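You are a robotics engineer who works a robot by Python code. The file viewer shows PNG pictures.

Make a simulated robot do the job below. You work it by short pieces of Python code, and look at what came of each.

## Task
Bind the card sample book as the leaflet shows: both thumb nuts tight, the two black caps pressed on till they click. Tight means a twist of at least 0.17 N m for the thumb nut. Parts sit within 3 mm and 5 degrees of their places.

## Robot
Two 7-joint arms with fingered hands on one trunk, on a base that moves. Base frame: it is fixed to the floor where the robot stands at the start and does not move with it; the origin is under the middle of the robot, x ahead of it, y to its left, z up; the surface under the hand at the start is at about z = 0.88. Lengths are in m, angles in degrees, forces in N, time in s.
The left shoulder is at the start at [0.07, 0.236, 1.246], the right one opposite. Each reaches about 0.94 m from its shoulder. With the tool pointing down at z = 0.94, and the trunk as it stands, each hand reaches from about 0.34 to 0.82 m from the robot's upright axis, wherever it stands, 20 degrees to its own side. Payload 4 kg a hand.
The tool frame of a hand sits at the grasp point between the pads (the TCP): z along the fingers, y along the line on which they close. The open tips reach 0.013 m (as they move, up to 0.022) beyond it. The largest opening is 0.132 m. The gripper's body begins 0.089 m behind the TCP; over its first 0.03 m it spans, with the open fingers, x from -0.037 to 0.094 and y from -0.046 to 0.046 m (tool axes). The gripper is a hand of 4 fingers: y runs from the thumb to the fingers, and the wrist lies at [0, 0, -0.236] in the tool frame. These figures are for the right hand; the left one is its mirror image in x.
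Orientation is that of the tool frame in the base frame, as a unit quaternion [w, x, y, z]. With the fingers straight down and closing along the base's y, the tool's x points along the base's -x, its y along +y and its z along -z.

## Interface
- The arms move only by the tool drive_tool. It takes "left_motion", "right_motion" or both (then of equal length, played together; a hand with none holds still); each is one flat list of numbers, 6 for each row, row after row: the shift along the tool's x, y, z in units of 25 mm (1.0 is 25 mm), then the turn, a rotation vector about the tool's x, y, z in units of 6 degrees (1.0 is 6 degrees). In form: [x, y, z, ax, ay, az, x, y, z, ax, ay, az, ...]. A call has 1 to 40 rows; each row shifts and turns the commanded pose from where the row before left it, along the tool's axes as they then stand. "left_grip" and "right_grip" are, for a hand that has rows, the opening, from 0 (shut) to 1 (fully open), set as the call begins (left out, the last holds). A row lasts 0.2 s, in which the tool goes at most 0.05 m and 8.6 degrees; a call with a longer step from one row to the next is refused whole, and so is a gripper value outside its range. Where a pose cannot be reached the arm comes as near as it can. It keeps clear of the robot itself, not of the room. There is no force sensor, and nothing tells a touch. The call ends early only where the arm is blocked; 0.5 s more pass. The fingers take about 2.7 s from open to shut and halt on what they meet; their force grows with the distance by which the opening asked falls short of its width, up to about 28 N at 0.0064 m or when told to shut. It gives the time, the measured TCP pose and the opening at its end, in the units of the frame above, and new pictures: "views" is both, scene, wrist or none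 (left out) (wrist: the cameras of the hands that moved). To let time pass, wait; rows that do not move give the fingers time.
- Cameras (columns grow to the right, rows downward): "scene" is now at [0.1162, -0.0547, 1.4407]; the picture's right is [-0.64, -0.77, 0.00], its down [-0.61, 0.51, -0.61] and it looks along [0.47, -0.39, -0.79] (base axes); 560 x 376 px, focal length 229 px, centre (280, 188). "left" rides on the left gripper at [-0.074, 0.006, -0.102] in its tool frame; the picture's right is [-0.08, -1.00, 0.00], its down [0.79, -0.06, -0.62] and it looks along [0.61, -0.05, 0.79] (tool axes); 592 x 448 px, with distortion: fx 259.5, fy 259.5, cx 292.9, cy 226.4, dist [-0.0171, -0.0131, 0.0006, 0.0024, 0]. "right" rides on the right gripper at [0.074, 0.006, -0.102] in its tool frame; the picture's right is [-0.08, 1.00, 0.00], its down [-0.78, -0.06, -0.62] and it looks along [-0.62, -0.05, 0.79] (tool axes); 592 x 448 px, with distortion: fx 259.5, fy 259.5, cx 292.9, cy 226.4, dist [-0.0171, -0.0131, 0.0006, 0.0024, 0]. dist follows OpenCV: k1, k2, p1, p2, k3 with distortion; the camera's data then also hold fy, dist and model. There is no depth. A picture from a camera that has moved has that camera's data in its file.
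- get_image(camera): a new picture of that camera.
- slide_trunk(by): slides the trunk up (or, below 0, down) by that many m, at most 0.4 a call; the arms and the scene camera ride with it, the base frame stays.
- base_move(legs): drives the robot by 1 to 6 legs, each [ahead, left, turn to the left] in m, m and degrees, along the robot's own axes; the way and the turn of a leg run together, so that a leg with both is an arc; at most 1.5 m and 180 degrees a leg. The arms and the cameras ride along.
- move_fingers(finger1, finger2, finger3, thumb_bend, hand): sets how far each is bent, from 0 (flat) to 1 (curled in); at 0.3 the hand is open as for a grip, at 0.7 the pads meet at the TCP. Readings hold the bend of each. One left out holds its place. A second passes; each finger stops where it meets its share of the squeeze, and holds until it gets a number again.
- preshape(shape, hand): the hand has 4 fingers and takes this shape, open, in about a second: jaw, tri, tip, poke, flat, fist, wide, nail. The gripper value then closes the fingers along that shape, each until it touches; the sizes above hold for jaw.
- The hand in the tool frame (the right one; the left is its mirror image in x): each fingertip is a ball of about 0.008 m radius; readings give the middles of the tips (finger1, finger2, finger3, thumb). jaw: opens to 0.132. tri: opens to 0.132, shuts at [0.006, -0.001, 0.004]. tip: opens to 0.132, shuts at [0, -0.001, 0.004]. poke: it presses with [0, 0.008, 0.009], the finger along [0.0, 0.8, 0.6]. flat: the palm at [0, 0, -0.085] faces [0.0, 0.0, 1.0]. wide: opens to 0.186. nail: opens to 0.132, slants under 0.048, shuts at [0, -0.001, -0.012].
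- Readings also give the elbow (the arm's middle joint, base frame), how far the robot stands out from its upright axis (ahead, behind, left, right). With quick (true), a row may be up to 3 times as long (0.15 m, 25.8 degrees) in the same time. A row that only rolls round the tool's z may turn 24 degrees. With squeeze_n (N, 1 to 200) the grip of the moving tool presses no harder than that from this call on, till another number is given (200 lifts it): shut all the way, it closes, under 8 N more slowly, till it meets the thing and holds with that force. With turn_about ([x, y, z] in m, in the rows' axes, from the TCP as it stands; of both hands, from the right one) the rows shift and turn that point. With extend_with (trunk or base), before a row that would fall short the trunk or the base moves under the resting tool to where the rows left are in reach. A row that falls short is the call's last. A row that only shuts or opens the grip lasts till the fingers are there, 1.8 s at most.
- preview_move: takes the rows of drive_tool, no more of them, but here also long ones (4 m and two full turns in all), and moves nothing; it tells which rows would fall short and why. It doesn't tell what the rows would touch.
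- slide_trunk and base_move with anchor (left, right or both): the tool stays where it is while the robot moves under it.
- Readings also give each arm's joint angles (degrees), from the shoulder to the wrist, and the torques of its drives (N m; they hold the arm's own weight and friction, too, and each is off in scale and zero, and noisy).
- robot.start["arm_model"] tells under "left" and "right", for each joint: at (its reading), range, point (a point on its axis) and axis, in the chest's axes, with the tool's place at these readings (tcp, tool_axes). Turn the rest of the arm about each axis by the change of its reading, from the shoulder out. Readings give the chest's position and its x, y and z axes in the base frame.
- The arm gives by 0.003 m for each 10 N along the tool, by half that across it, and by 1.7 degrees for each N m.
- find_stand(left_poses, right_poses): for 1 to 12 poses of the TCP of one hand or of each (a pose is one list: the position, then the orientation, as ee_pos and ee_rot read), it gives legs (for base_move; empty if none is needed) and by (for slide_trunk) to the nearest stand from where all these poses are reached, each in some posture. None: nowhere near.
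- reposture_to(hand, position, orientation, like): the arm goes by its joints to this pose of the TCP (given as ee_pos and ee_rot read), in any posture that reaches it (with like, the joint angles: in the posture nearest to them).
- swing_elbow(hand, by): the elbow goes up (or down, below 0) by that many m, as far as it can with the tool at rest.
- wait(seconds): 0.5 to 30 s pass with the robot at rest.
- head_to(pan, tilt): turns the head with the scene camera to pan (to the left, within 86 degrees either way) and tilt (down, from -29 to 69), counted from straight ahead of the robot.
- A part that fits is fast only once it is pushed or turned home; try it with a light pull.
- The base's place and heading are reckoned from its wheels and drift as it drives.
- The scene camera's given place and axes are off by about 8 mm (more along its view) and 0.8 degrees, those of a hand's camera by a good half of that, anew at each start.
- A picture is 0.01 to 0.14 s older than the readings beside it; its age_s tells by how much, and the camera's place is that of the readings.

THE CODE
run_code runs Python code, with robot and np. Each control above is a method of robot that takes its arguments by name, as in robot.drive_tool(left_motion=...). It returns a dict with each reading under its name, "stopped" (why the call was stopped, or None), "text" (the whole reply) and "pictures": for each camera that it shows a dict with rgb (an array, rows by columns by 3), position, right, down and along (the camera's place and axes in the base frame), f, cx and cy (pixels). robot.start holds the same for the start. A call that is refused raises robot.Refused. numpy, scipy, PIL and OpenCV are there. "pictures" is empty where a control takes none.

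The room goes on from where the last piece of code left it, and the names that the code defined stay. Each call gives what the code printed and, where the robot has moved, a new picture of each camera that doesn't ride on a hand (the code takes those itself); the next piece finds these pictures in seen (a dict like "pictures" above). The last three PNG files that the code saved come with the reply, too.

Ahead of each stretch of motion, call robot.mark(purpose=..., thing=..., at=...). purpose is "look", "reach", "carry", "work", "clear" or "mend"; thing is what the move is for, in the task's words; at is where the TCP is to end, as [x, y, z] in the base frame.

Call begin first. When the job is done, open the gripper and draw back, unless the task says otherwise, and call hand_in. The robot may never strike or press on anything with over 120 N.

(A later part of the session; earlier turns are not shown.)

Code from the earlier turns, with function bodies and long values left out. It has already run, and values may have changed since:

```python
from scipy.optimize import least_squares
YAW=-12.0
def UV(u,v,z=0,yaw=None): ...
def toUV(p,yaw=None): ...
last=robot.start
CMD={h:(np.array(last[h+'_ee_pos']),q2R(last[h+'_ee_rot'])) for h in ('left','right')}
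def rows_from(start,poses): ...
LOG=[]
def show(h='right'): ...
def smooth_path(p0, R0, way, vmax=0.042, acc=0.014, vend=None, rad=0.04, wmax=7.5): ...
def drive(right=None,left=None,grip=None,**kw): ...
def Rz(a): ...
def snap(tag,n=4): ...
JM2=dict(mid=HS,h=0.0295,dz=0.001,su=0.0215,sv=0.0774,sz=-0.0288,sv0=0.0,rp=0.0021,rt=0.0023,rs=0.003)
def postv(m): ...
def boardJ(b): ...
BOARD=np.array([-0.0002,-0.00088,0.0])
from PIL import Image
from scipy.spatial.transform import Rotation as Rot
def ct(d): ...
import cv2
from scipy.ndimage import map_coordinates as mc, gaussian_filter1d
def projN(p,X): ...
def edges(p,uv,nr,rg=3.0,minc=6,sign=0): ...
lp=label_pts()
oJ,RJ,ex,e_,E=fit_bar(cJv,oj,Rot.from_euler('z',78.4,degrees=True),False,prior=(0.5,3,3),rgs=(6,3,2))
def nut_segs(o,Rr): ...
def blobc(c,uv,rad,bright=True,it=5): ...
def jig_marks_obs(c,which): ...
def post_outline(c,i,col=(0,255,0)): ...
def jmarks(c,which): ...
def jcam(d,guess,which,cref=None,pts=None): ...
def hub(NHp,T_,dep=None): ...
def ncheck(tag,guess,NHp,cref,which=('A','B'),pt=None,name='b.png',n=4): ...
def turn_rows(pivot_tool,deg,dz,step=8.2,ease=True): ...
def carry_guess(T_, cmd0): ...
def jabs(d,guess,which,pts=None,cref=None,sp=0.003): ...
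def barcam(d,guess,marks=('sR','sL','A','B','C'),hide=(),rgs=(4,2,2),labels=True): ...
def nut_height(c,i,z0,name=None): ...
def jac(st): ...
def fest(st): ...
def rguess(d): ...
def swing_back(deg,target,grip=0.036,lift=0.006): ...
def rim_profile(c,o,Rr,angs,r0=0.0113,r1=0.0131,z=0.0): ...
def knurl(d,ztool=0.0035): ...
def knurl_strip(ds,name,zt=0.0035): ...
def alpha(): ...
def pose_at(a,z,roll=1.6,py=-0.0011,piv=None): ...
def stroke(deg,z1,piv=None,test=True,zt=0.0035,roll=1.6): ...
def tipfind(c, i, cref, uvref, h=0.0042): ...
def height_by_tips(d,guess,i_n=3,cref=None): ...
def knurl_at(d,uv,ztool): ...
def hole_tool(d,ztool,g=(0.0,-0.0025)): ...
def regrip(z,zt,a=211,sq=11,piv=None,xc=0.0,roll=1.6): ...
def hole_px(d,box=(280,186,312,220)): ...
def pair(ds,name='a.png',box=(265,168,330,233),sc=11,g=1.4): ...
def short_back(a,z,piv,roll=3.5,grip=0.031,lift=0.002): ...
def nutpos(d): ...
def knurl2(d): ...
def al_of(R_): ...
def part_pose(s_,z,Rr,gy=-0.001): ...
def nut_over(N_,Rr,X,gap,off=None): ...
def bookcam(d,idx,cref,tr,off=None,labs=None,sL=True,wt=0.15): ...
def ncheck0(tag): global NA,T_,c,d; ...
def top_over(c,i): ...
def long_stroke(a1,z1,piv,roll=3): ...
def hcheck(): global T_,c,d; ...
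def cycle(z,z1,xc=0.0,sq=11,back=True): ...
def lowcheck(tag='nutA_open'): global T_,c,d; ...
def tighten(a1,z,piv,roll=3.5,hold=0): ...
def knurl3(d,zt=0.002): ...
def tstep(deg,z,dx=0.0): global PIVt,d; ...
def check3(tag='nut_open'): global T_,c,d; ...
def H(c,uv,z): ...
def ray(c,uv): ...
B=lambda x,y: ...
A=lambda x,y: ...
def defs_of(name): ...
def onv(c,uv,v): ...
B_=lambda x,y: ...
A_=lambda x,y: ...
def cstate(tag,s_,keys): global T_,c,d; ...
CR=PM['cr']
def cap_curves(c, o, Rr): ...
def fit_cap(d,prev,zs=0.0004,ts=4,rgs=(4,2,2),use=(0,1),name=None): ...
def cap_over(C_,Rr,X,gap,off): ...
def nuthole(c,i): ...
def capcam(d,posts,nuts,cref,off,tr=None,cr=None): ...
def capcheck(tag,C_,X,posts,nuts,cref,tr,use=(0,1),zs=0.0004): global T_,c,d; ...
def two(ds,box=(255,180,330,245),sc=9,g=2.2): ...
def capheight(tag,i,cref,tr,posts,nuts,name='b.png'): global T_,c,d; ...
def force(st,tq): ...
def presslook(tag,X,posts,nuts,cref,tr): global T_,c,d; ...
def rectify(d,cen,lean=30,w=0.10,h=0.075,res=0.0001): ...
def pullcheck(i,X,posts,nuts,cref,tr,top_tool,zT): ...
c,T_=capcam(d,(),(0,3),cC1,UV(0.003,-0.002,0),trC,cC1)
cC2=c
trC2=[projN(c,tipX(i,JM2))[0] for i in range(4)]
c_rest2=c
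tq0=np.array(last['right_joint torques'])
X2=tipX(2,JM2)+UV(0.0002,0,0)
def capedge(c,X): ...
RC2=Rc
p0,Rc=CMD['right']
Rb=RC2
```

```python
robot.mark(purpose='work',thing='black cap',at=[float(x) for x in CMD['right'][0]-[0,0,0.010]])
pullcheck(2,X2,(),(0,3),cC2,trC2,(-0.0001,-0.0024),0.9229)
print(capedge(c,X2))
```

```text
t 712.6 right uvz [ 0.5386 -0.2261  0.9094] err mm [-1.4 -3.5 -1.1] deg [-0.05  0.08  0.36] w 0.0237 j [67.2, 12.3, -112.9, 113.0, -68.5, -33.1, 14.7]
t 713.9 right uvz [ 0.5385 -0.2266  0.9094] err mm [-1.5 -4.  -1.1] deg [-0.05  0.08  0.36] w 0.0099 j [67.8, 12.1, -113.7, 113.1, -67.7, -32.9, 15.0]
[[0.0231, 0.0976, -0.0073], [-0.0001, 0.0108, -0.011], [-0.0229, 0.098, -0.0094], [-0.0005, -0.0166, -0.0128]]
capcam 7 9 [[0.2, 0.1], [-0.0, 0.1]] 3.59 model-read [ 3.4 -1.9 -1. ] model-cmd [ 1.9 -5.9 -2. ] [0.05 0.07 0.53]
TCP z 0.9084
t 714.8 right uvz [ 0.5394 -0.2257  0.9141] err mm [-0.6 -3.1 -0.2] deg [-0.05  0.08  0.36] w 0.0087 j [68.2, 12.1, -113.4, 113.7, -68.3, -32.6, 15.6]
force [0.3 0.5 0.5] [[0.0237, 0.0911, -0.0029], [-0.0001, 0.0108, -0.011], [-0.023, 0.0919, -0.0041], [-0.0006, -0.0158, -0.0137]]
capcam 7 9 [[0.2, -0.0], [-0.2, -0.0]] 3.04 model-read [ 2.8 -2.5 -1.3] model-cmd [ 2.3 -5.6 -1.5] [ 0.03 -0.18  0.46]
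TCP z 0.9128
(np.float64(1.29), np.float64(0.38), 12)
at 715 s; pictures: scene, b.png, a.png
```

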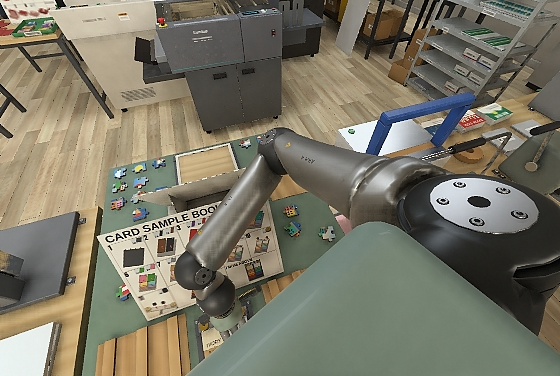

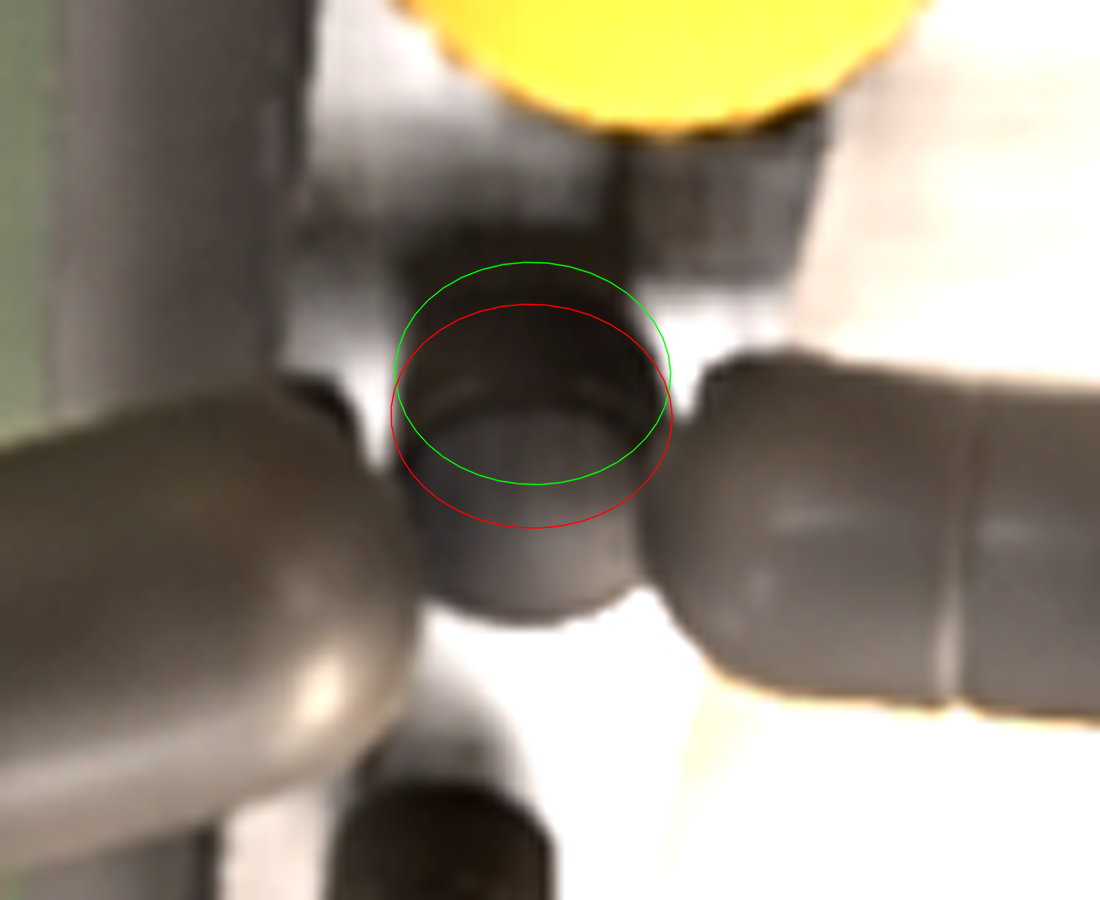

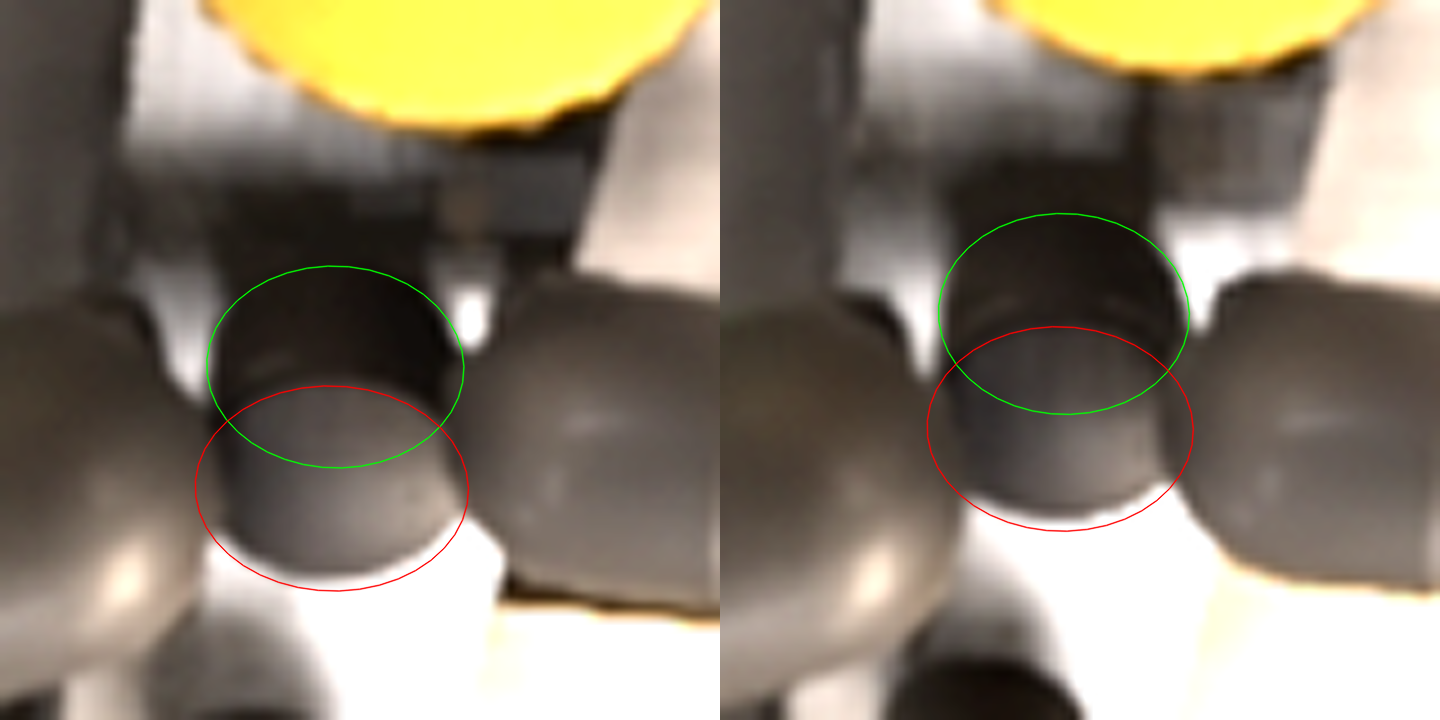

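```python
p0,Rc=CMD['right']; pE=UV(0.495,-0.255,1.03)
robot.mark(purpose='clear',thing='card sample book',at=[float(x) for x in pE])
ps=[(p0,Rc),(p0+[0,0,0.002],Rc)]+smooth_path(p0+[0,0,0.002],Rc,[(p0+UV(-0.003,0,0.040),Rc),(pE,Rc)])
print(len(ps)); print(np.array([toUV(p) for p,_ in ps]).round(3))
r=robot.preview_move(right_motion=rows_from(CMD['right'],ps)); print(r['text'][:200])
if 'every row is in reach' in r['text']:
    drive(ps,None,1.0,squeeze_n=200); show()
    d=snap('final',8); cF=ct(d)
    Image.fromarray(cF['rgb']).resize((1480,1120),Image.BICUBIC).save('b.png')
```

```text
8
[[ 0.54  -0.223  0.914]
 [ 0.54  -0.223  0.916]
 [ 0.539 -0.223  0.927]
 [ 0.535 -0.225  0.948]
 [ 0.524 -0.233  0.977]
 [ 0.51  -0.244  1.004]
 [ 0.5   -0.251  1.021]
 [ 0.495 -0.255  1.03 ]]
every row is in reach
right fingertips at the last pose, as now bent (base frame): [[0.339, -0.38, 1.029], [0.418, -0.356, 1.04], [0.337, -0.334, 1.034], [0.445, -0.355, 1.042]]
t 719.3 right uvz [ 0.4939 -0.2593  1.0313] err mm [-1.1 -4.3  1.3] deg [ 0.14 -0.05  0.27] w 0.1319 j [91.0, 2.9, -115.7, 137.7, -69.1, -21.6, 47.4]
at 719 s; pictures: scene, b.png
```

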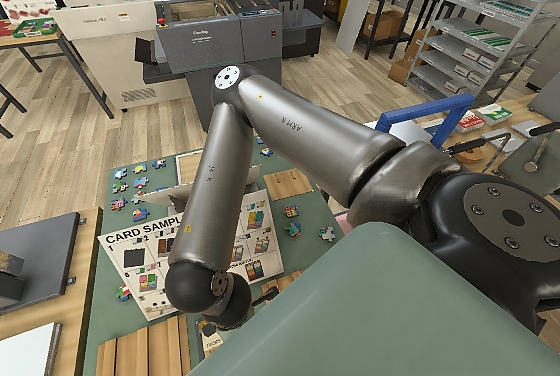

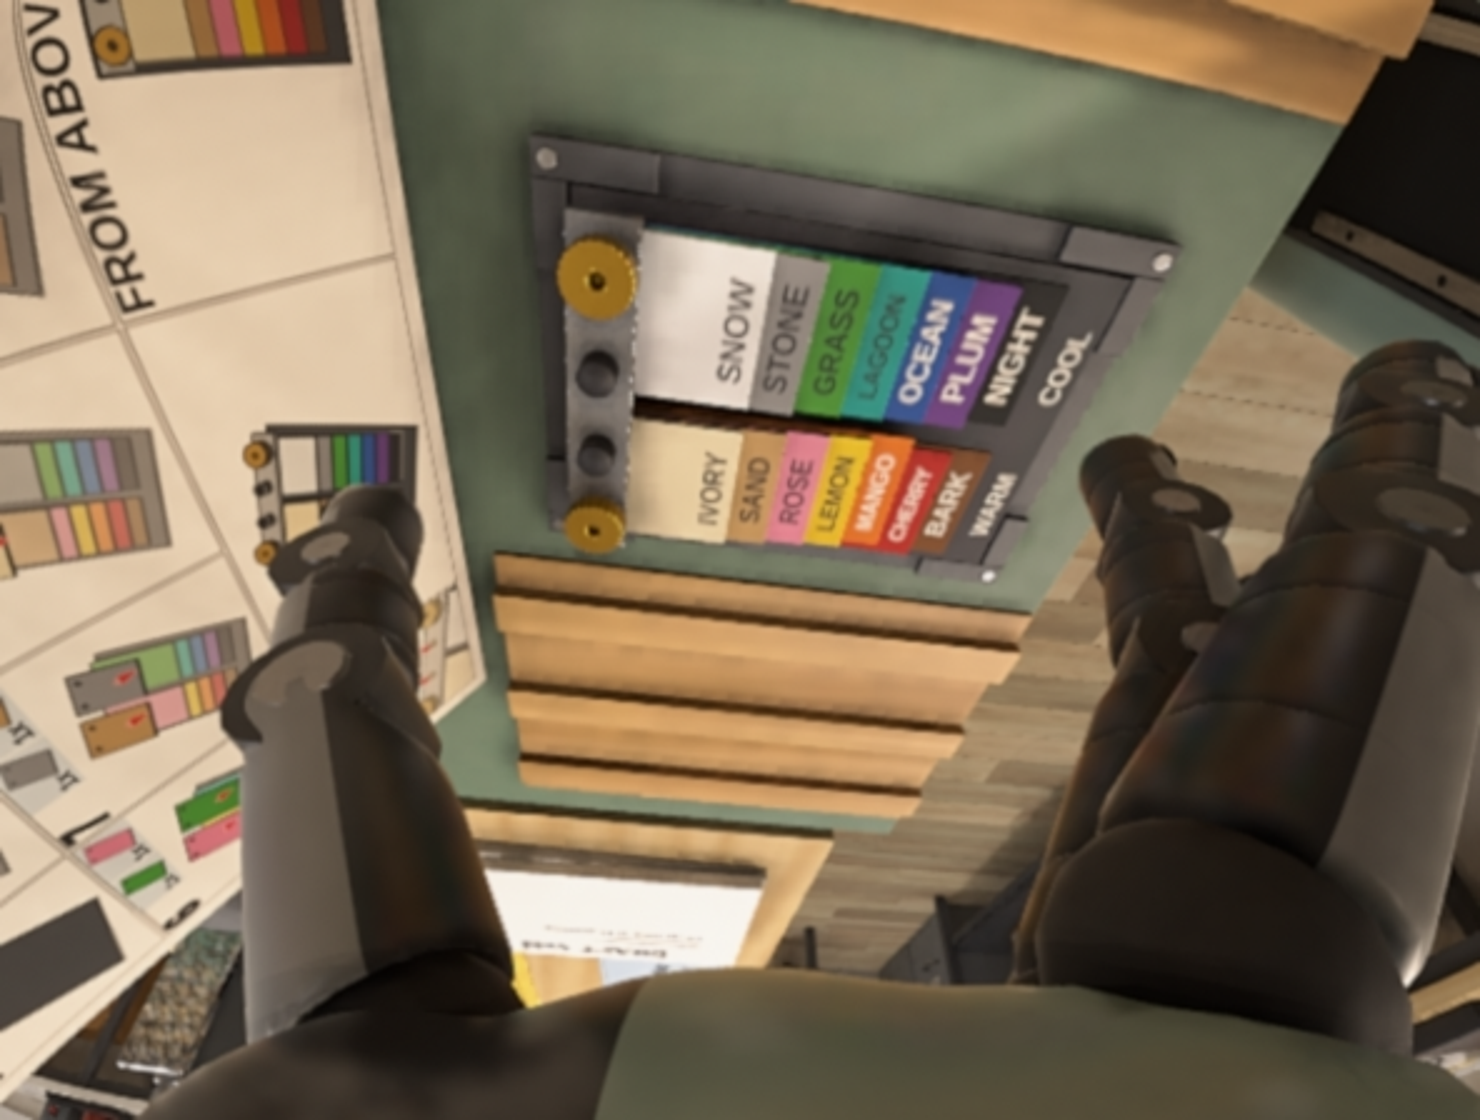

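```python
print(JM2, BOARD)
c,T_=capcam(d,(),(0,3),cC2,UV(0.003,-0.002,0.0),trC2,cC2); cFin=c
```

```text
{'mid': np.float64(0.034267413553847284), 'h': np.float64(0.0295), 'dz': np.float64(0.0010554555488318752), 'su': np.float64(0.02137398553815644), 'sv': np.float64(0.07719934441473911), 'sz': np.float64(-0.02830601722391172), 'sv0': np.float64(8.111509339738908e-05), 'rp': np.float64(0.0023439994747995246), 'rt': np.float64(0.001994753840012877), 'rs': np.float64(0.0029112674152201525)} [-0.0003 -0.0007 -0.0218]
capcam 10 12 [[0.1, 0.0], [-0.2, -0.0]] 0.23 model-read [ 2.4 -1.6  0.3] model-cmd [ 1.3 -5.9  1.6] [ 0.04 -0.1   0.34]
at 719 s; pictures: none, as the robot has not moved
```

```python
J=boardJ(BOARD); print(J, postv(JM2))
names=[('BARK','NIGHT'),('CHERRY','PLUM'),('MANGO','OCEAN'),('LEMON','LAGOON'),('ROSE','GRASS'),('SAND','STONE'),('IVORY','SNOW')]
Rj=Rz(YAW+J[3]); Oj=UV(J[0],J[1],J[2])
res=0.0002; us=np.arange(0.02,-0.185,-res); vs=np.arange(0.08,-0.08,-res)
lab={}
for k,X in lp: lab.setdefault(k,[]).append(X)
lu=[Rj.inv().apply(np.mean(lab[a],0)-Oj) for a,b in names]; print(np.round(lu,4))
U_,V_=np.meshgrid(us,vs,indexing='ij'); Z_=np.full(U_.shape,0.8881)
for l in lu: Z_[U_>l[0]-0.0095]=l[2]+Oj[2]
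Z_[U_>-0.011]=oJ[2]
P=Oj+Rj.apply(np.c_[U_.ravel(),V_.ravel(),Z_.ravel()-Oj[2]]); uv=projN(cFin,P); im=np.asarray(cFin['rgb'],float)
O=np.stack([mc(im[...,k],[uv[:,1],uv[:,0]],order=3,mode='nearest') for k in range(3)],-1).reshape(*U_.shape,3)
O8=np.clip(255*(np.clip(O,0,255)/255)**0.8,0,255).astype(np.uint8).copy()
pv=postv(JM2)
for cv_ in ((pv[0]+pv[1])/2,(pv[2]+pv[3])/2):
    for s in (-1,0,1):
        x=int(round((0.08-(cv_+s*0.0295))/res)); O8[::6,x]=(255,255,255) if s else (255,0,0)
Image.fromarray(O8).save('a.png')
# side edges at each label row
for (a,b),l in zip(names,lu):
    rows=(us<l[0]+0.005)&(us>l[0]-0.005); pr=O[rows].mean(0); g=np.linalg.norm(np.gradient(cv2.GaussianBlur(pr[None],(0,0),1.5)[0],axis=0),axis=1)
    out=[]
    for cv_,nm in (((pv[0]+pv[1])/2,a),((pv[2]+pv[3])/2,b)):
        e_=[]
        for s in (1,-1):
            m=np.abs(vs-(cv_+s*0.0295))<0.0045; e_.append(vs[m][g[m].argmax()]-cv_)
        out.append((nm,np.round(np.array(e_)*1000,1).tolist()))
    print(out)
```

```text
[ 0.5443 -0.2099  0.9176  0.3818] [ 0.0513  0.0171 -0.0171 -0.0513]
[[-0.1553  0.0342 -0.0272]
 [-0.1374  0.0342 -0.0249]
 [-0.1196  0.0342 -0.0226]
 [-0.1016  0.0342 -0.0203]
 [-0.0836  0.0342 -0.018 ]
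 [-0.0656  0.0342 -0.0157]
 [-0.0476  0.0342 -0.0134]]
[('BARK', [29.8, -27.8]), ('NIGHT', [27.4, -31.4])]
[('CHERRY', [31.2, -26.2]), ('PLUM', [30.0, -28.2])]
[('MANGO', [26.2, -32.0]), ('OCEAN', [29.2, -29.2])]
[('LEMON', [28.2, -29.8]), ('LAGOON', [29.2, -29.4])]
[('ROSE', [27.8, -30.2]), ('GRASS', [29.2, -30.2])]
[('SAND', [28.4, -29.4]), ('STONE', [30.2, -28.2])]
[('IVORY', [29.2, -29.0]), ('SNOW', [29.2, -29.6])]
at 719 s; pictures: a.png
```

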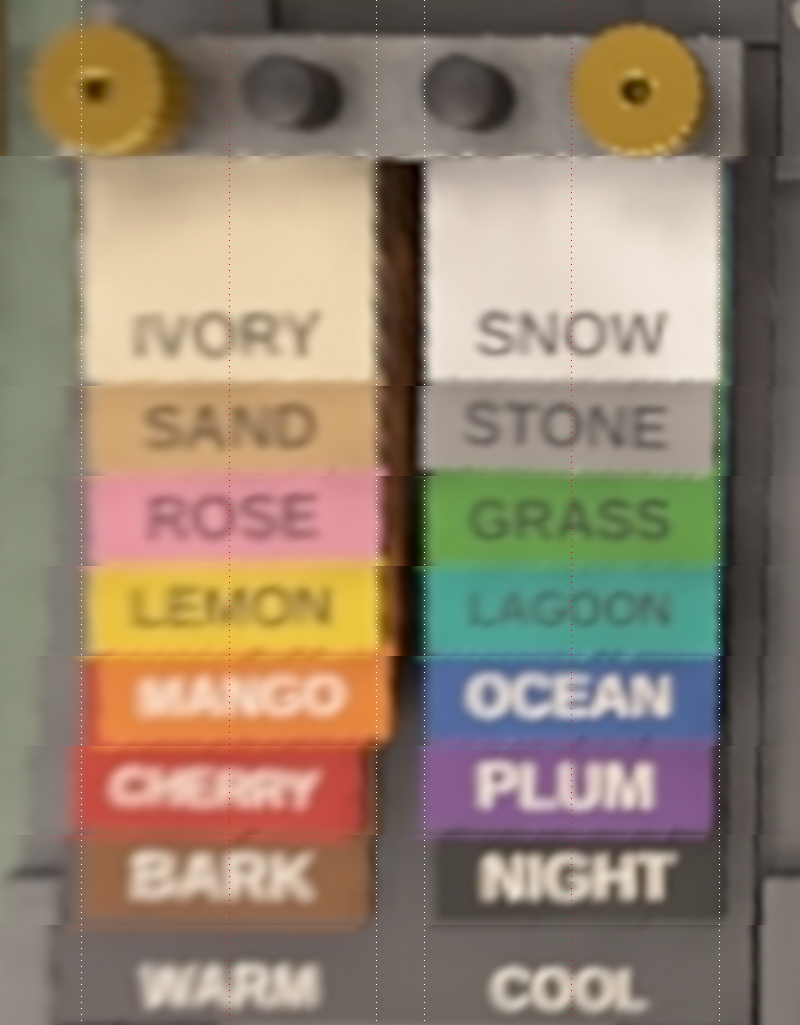

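```python
s0=robot.start['pictures']['scene']['rgb']; s1=robot.get_image(camera='scene')['pictures']['scene']['rgb']
Image.fromarray(np.vstack([s0,s1])).resize((1120,1504),Image.BICUBIC).save('a.png')
print(last['right_gripper_width'], last.get('left_gripper_width'), last['right_ee_pos'], last['left_ee_pos'])
```

```text
0.1319 0.1319 [0.4292, -0.3563, 1.0313] [0.5711, -0.0098, 1.329]
at 719 s; pictures: a.png
```

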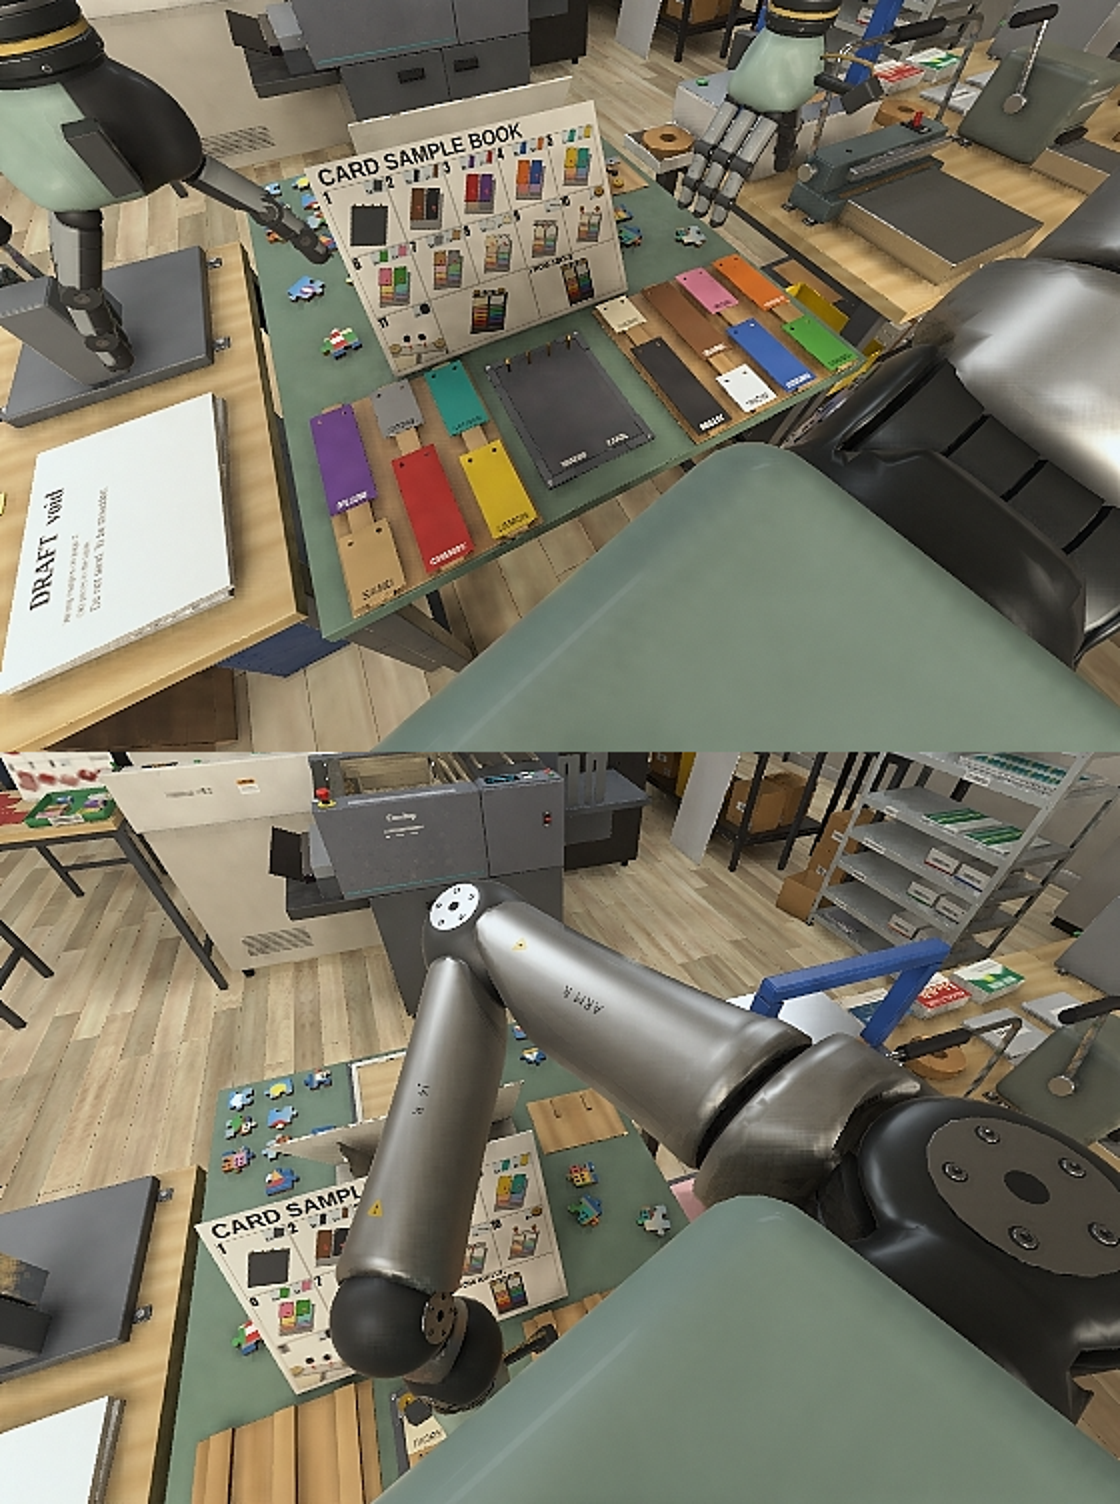

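Request:
hand_in()

```text
Handed in.
```

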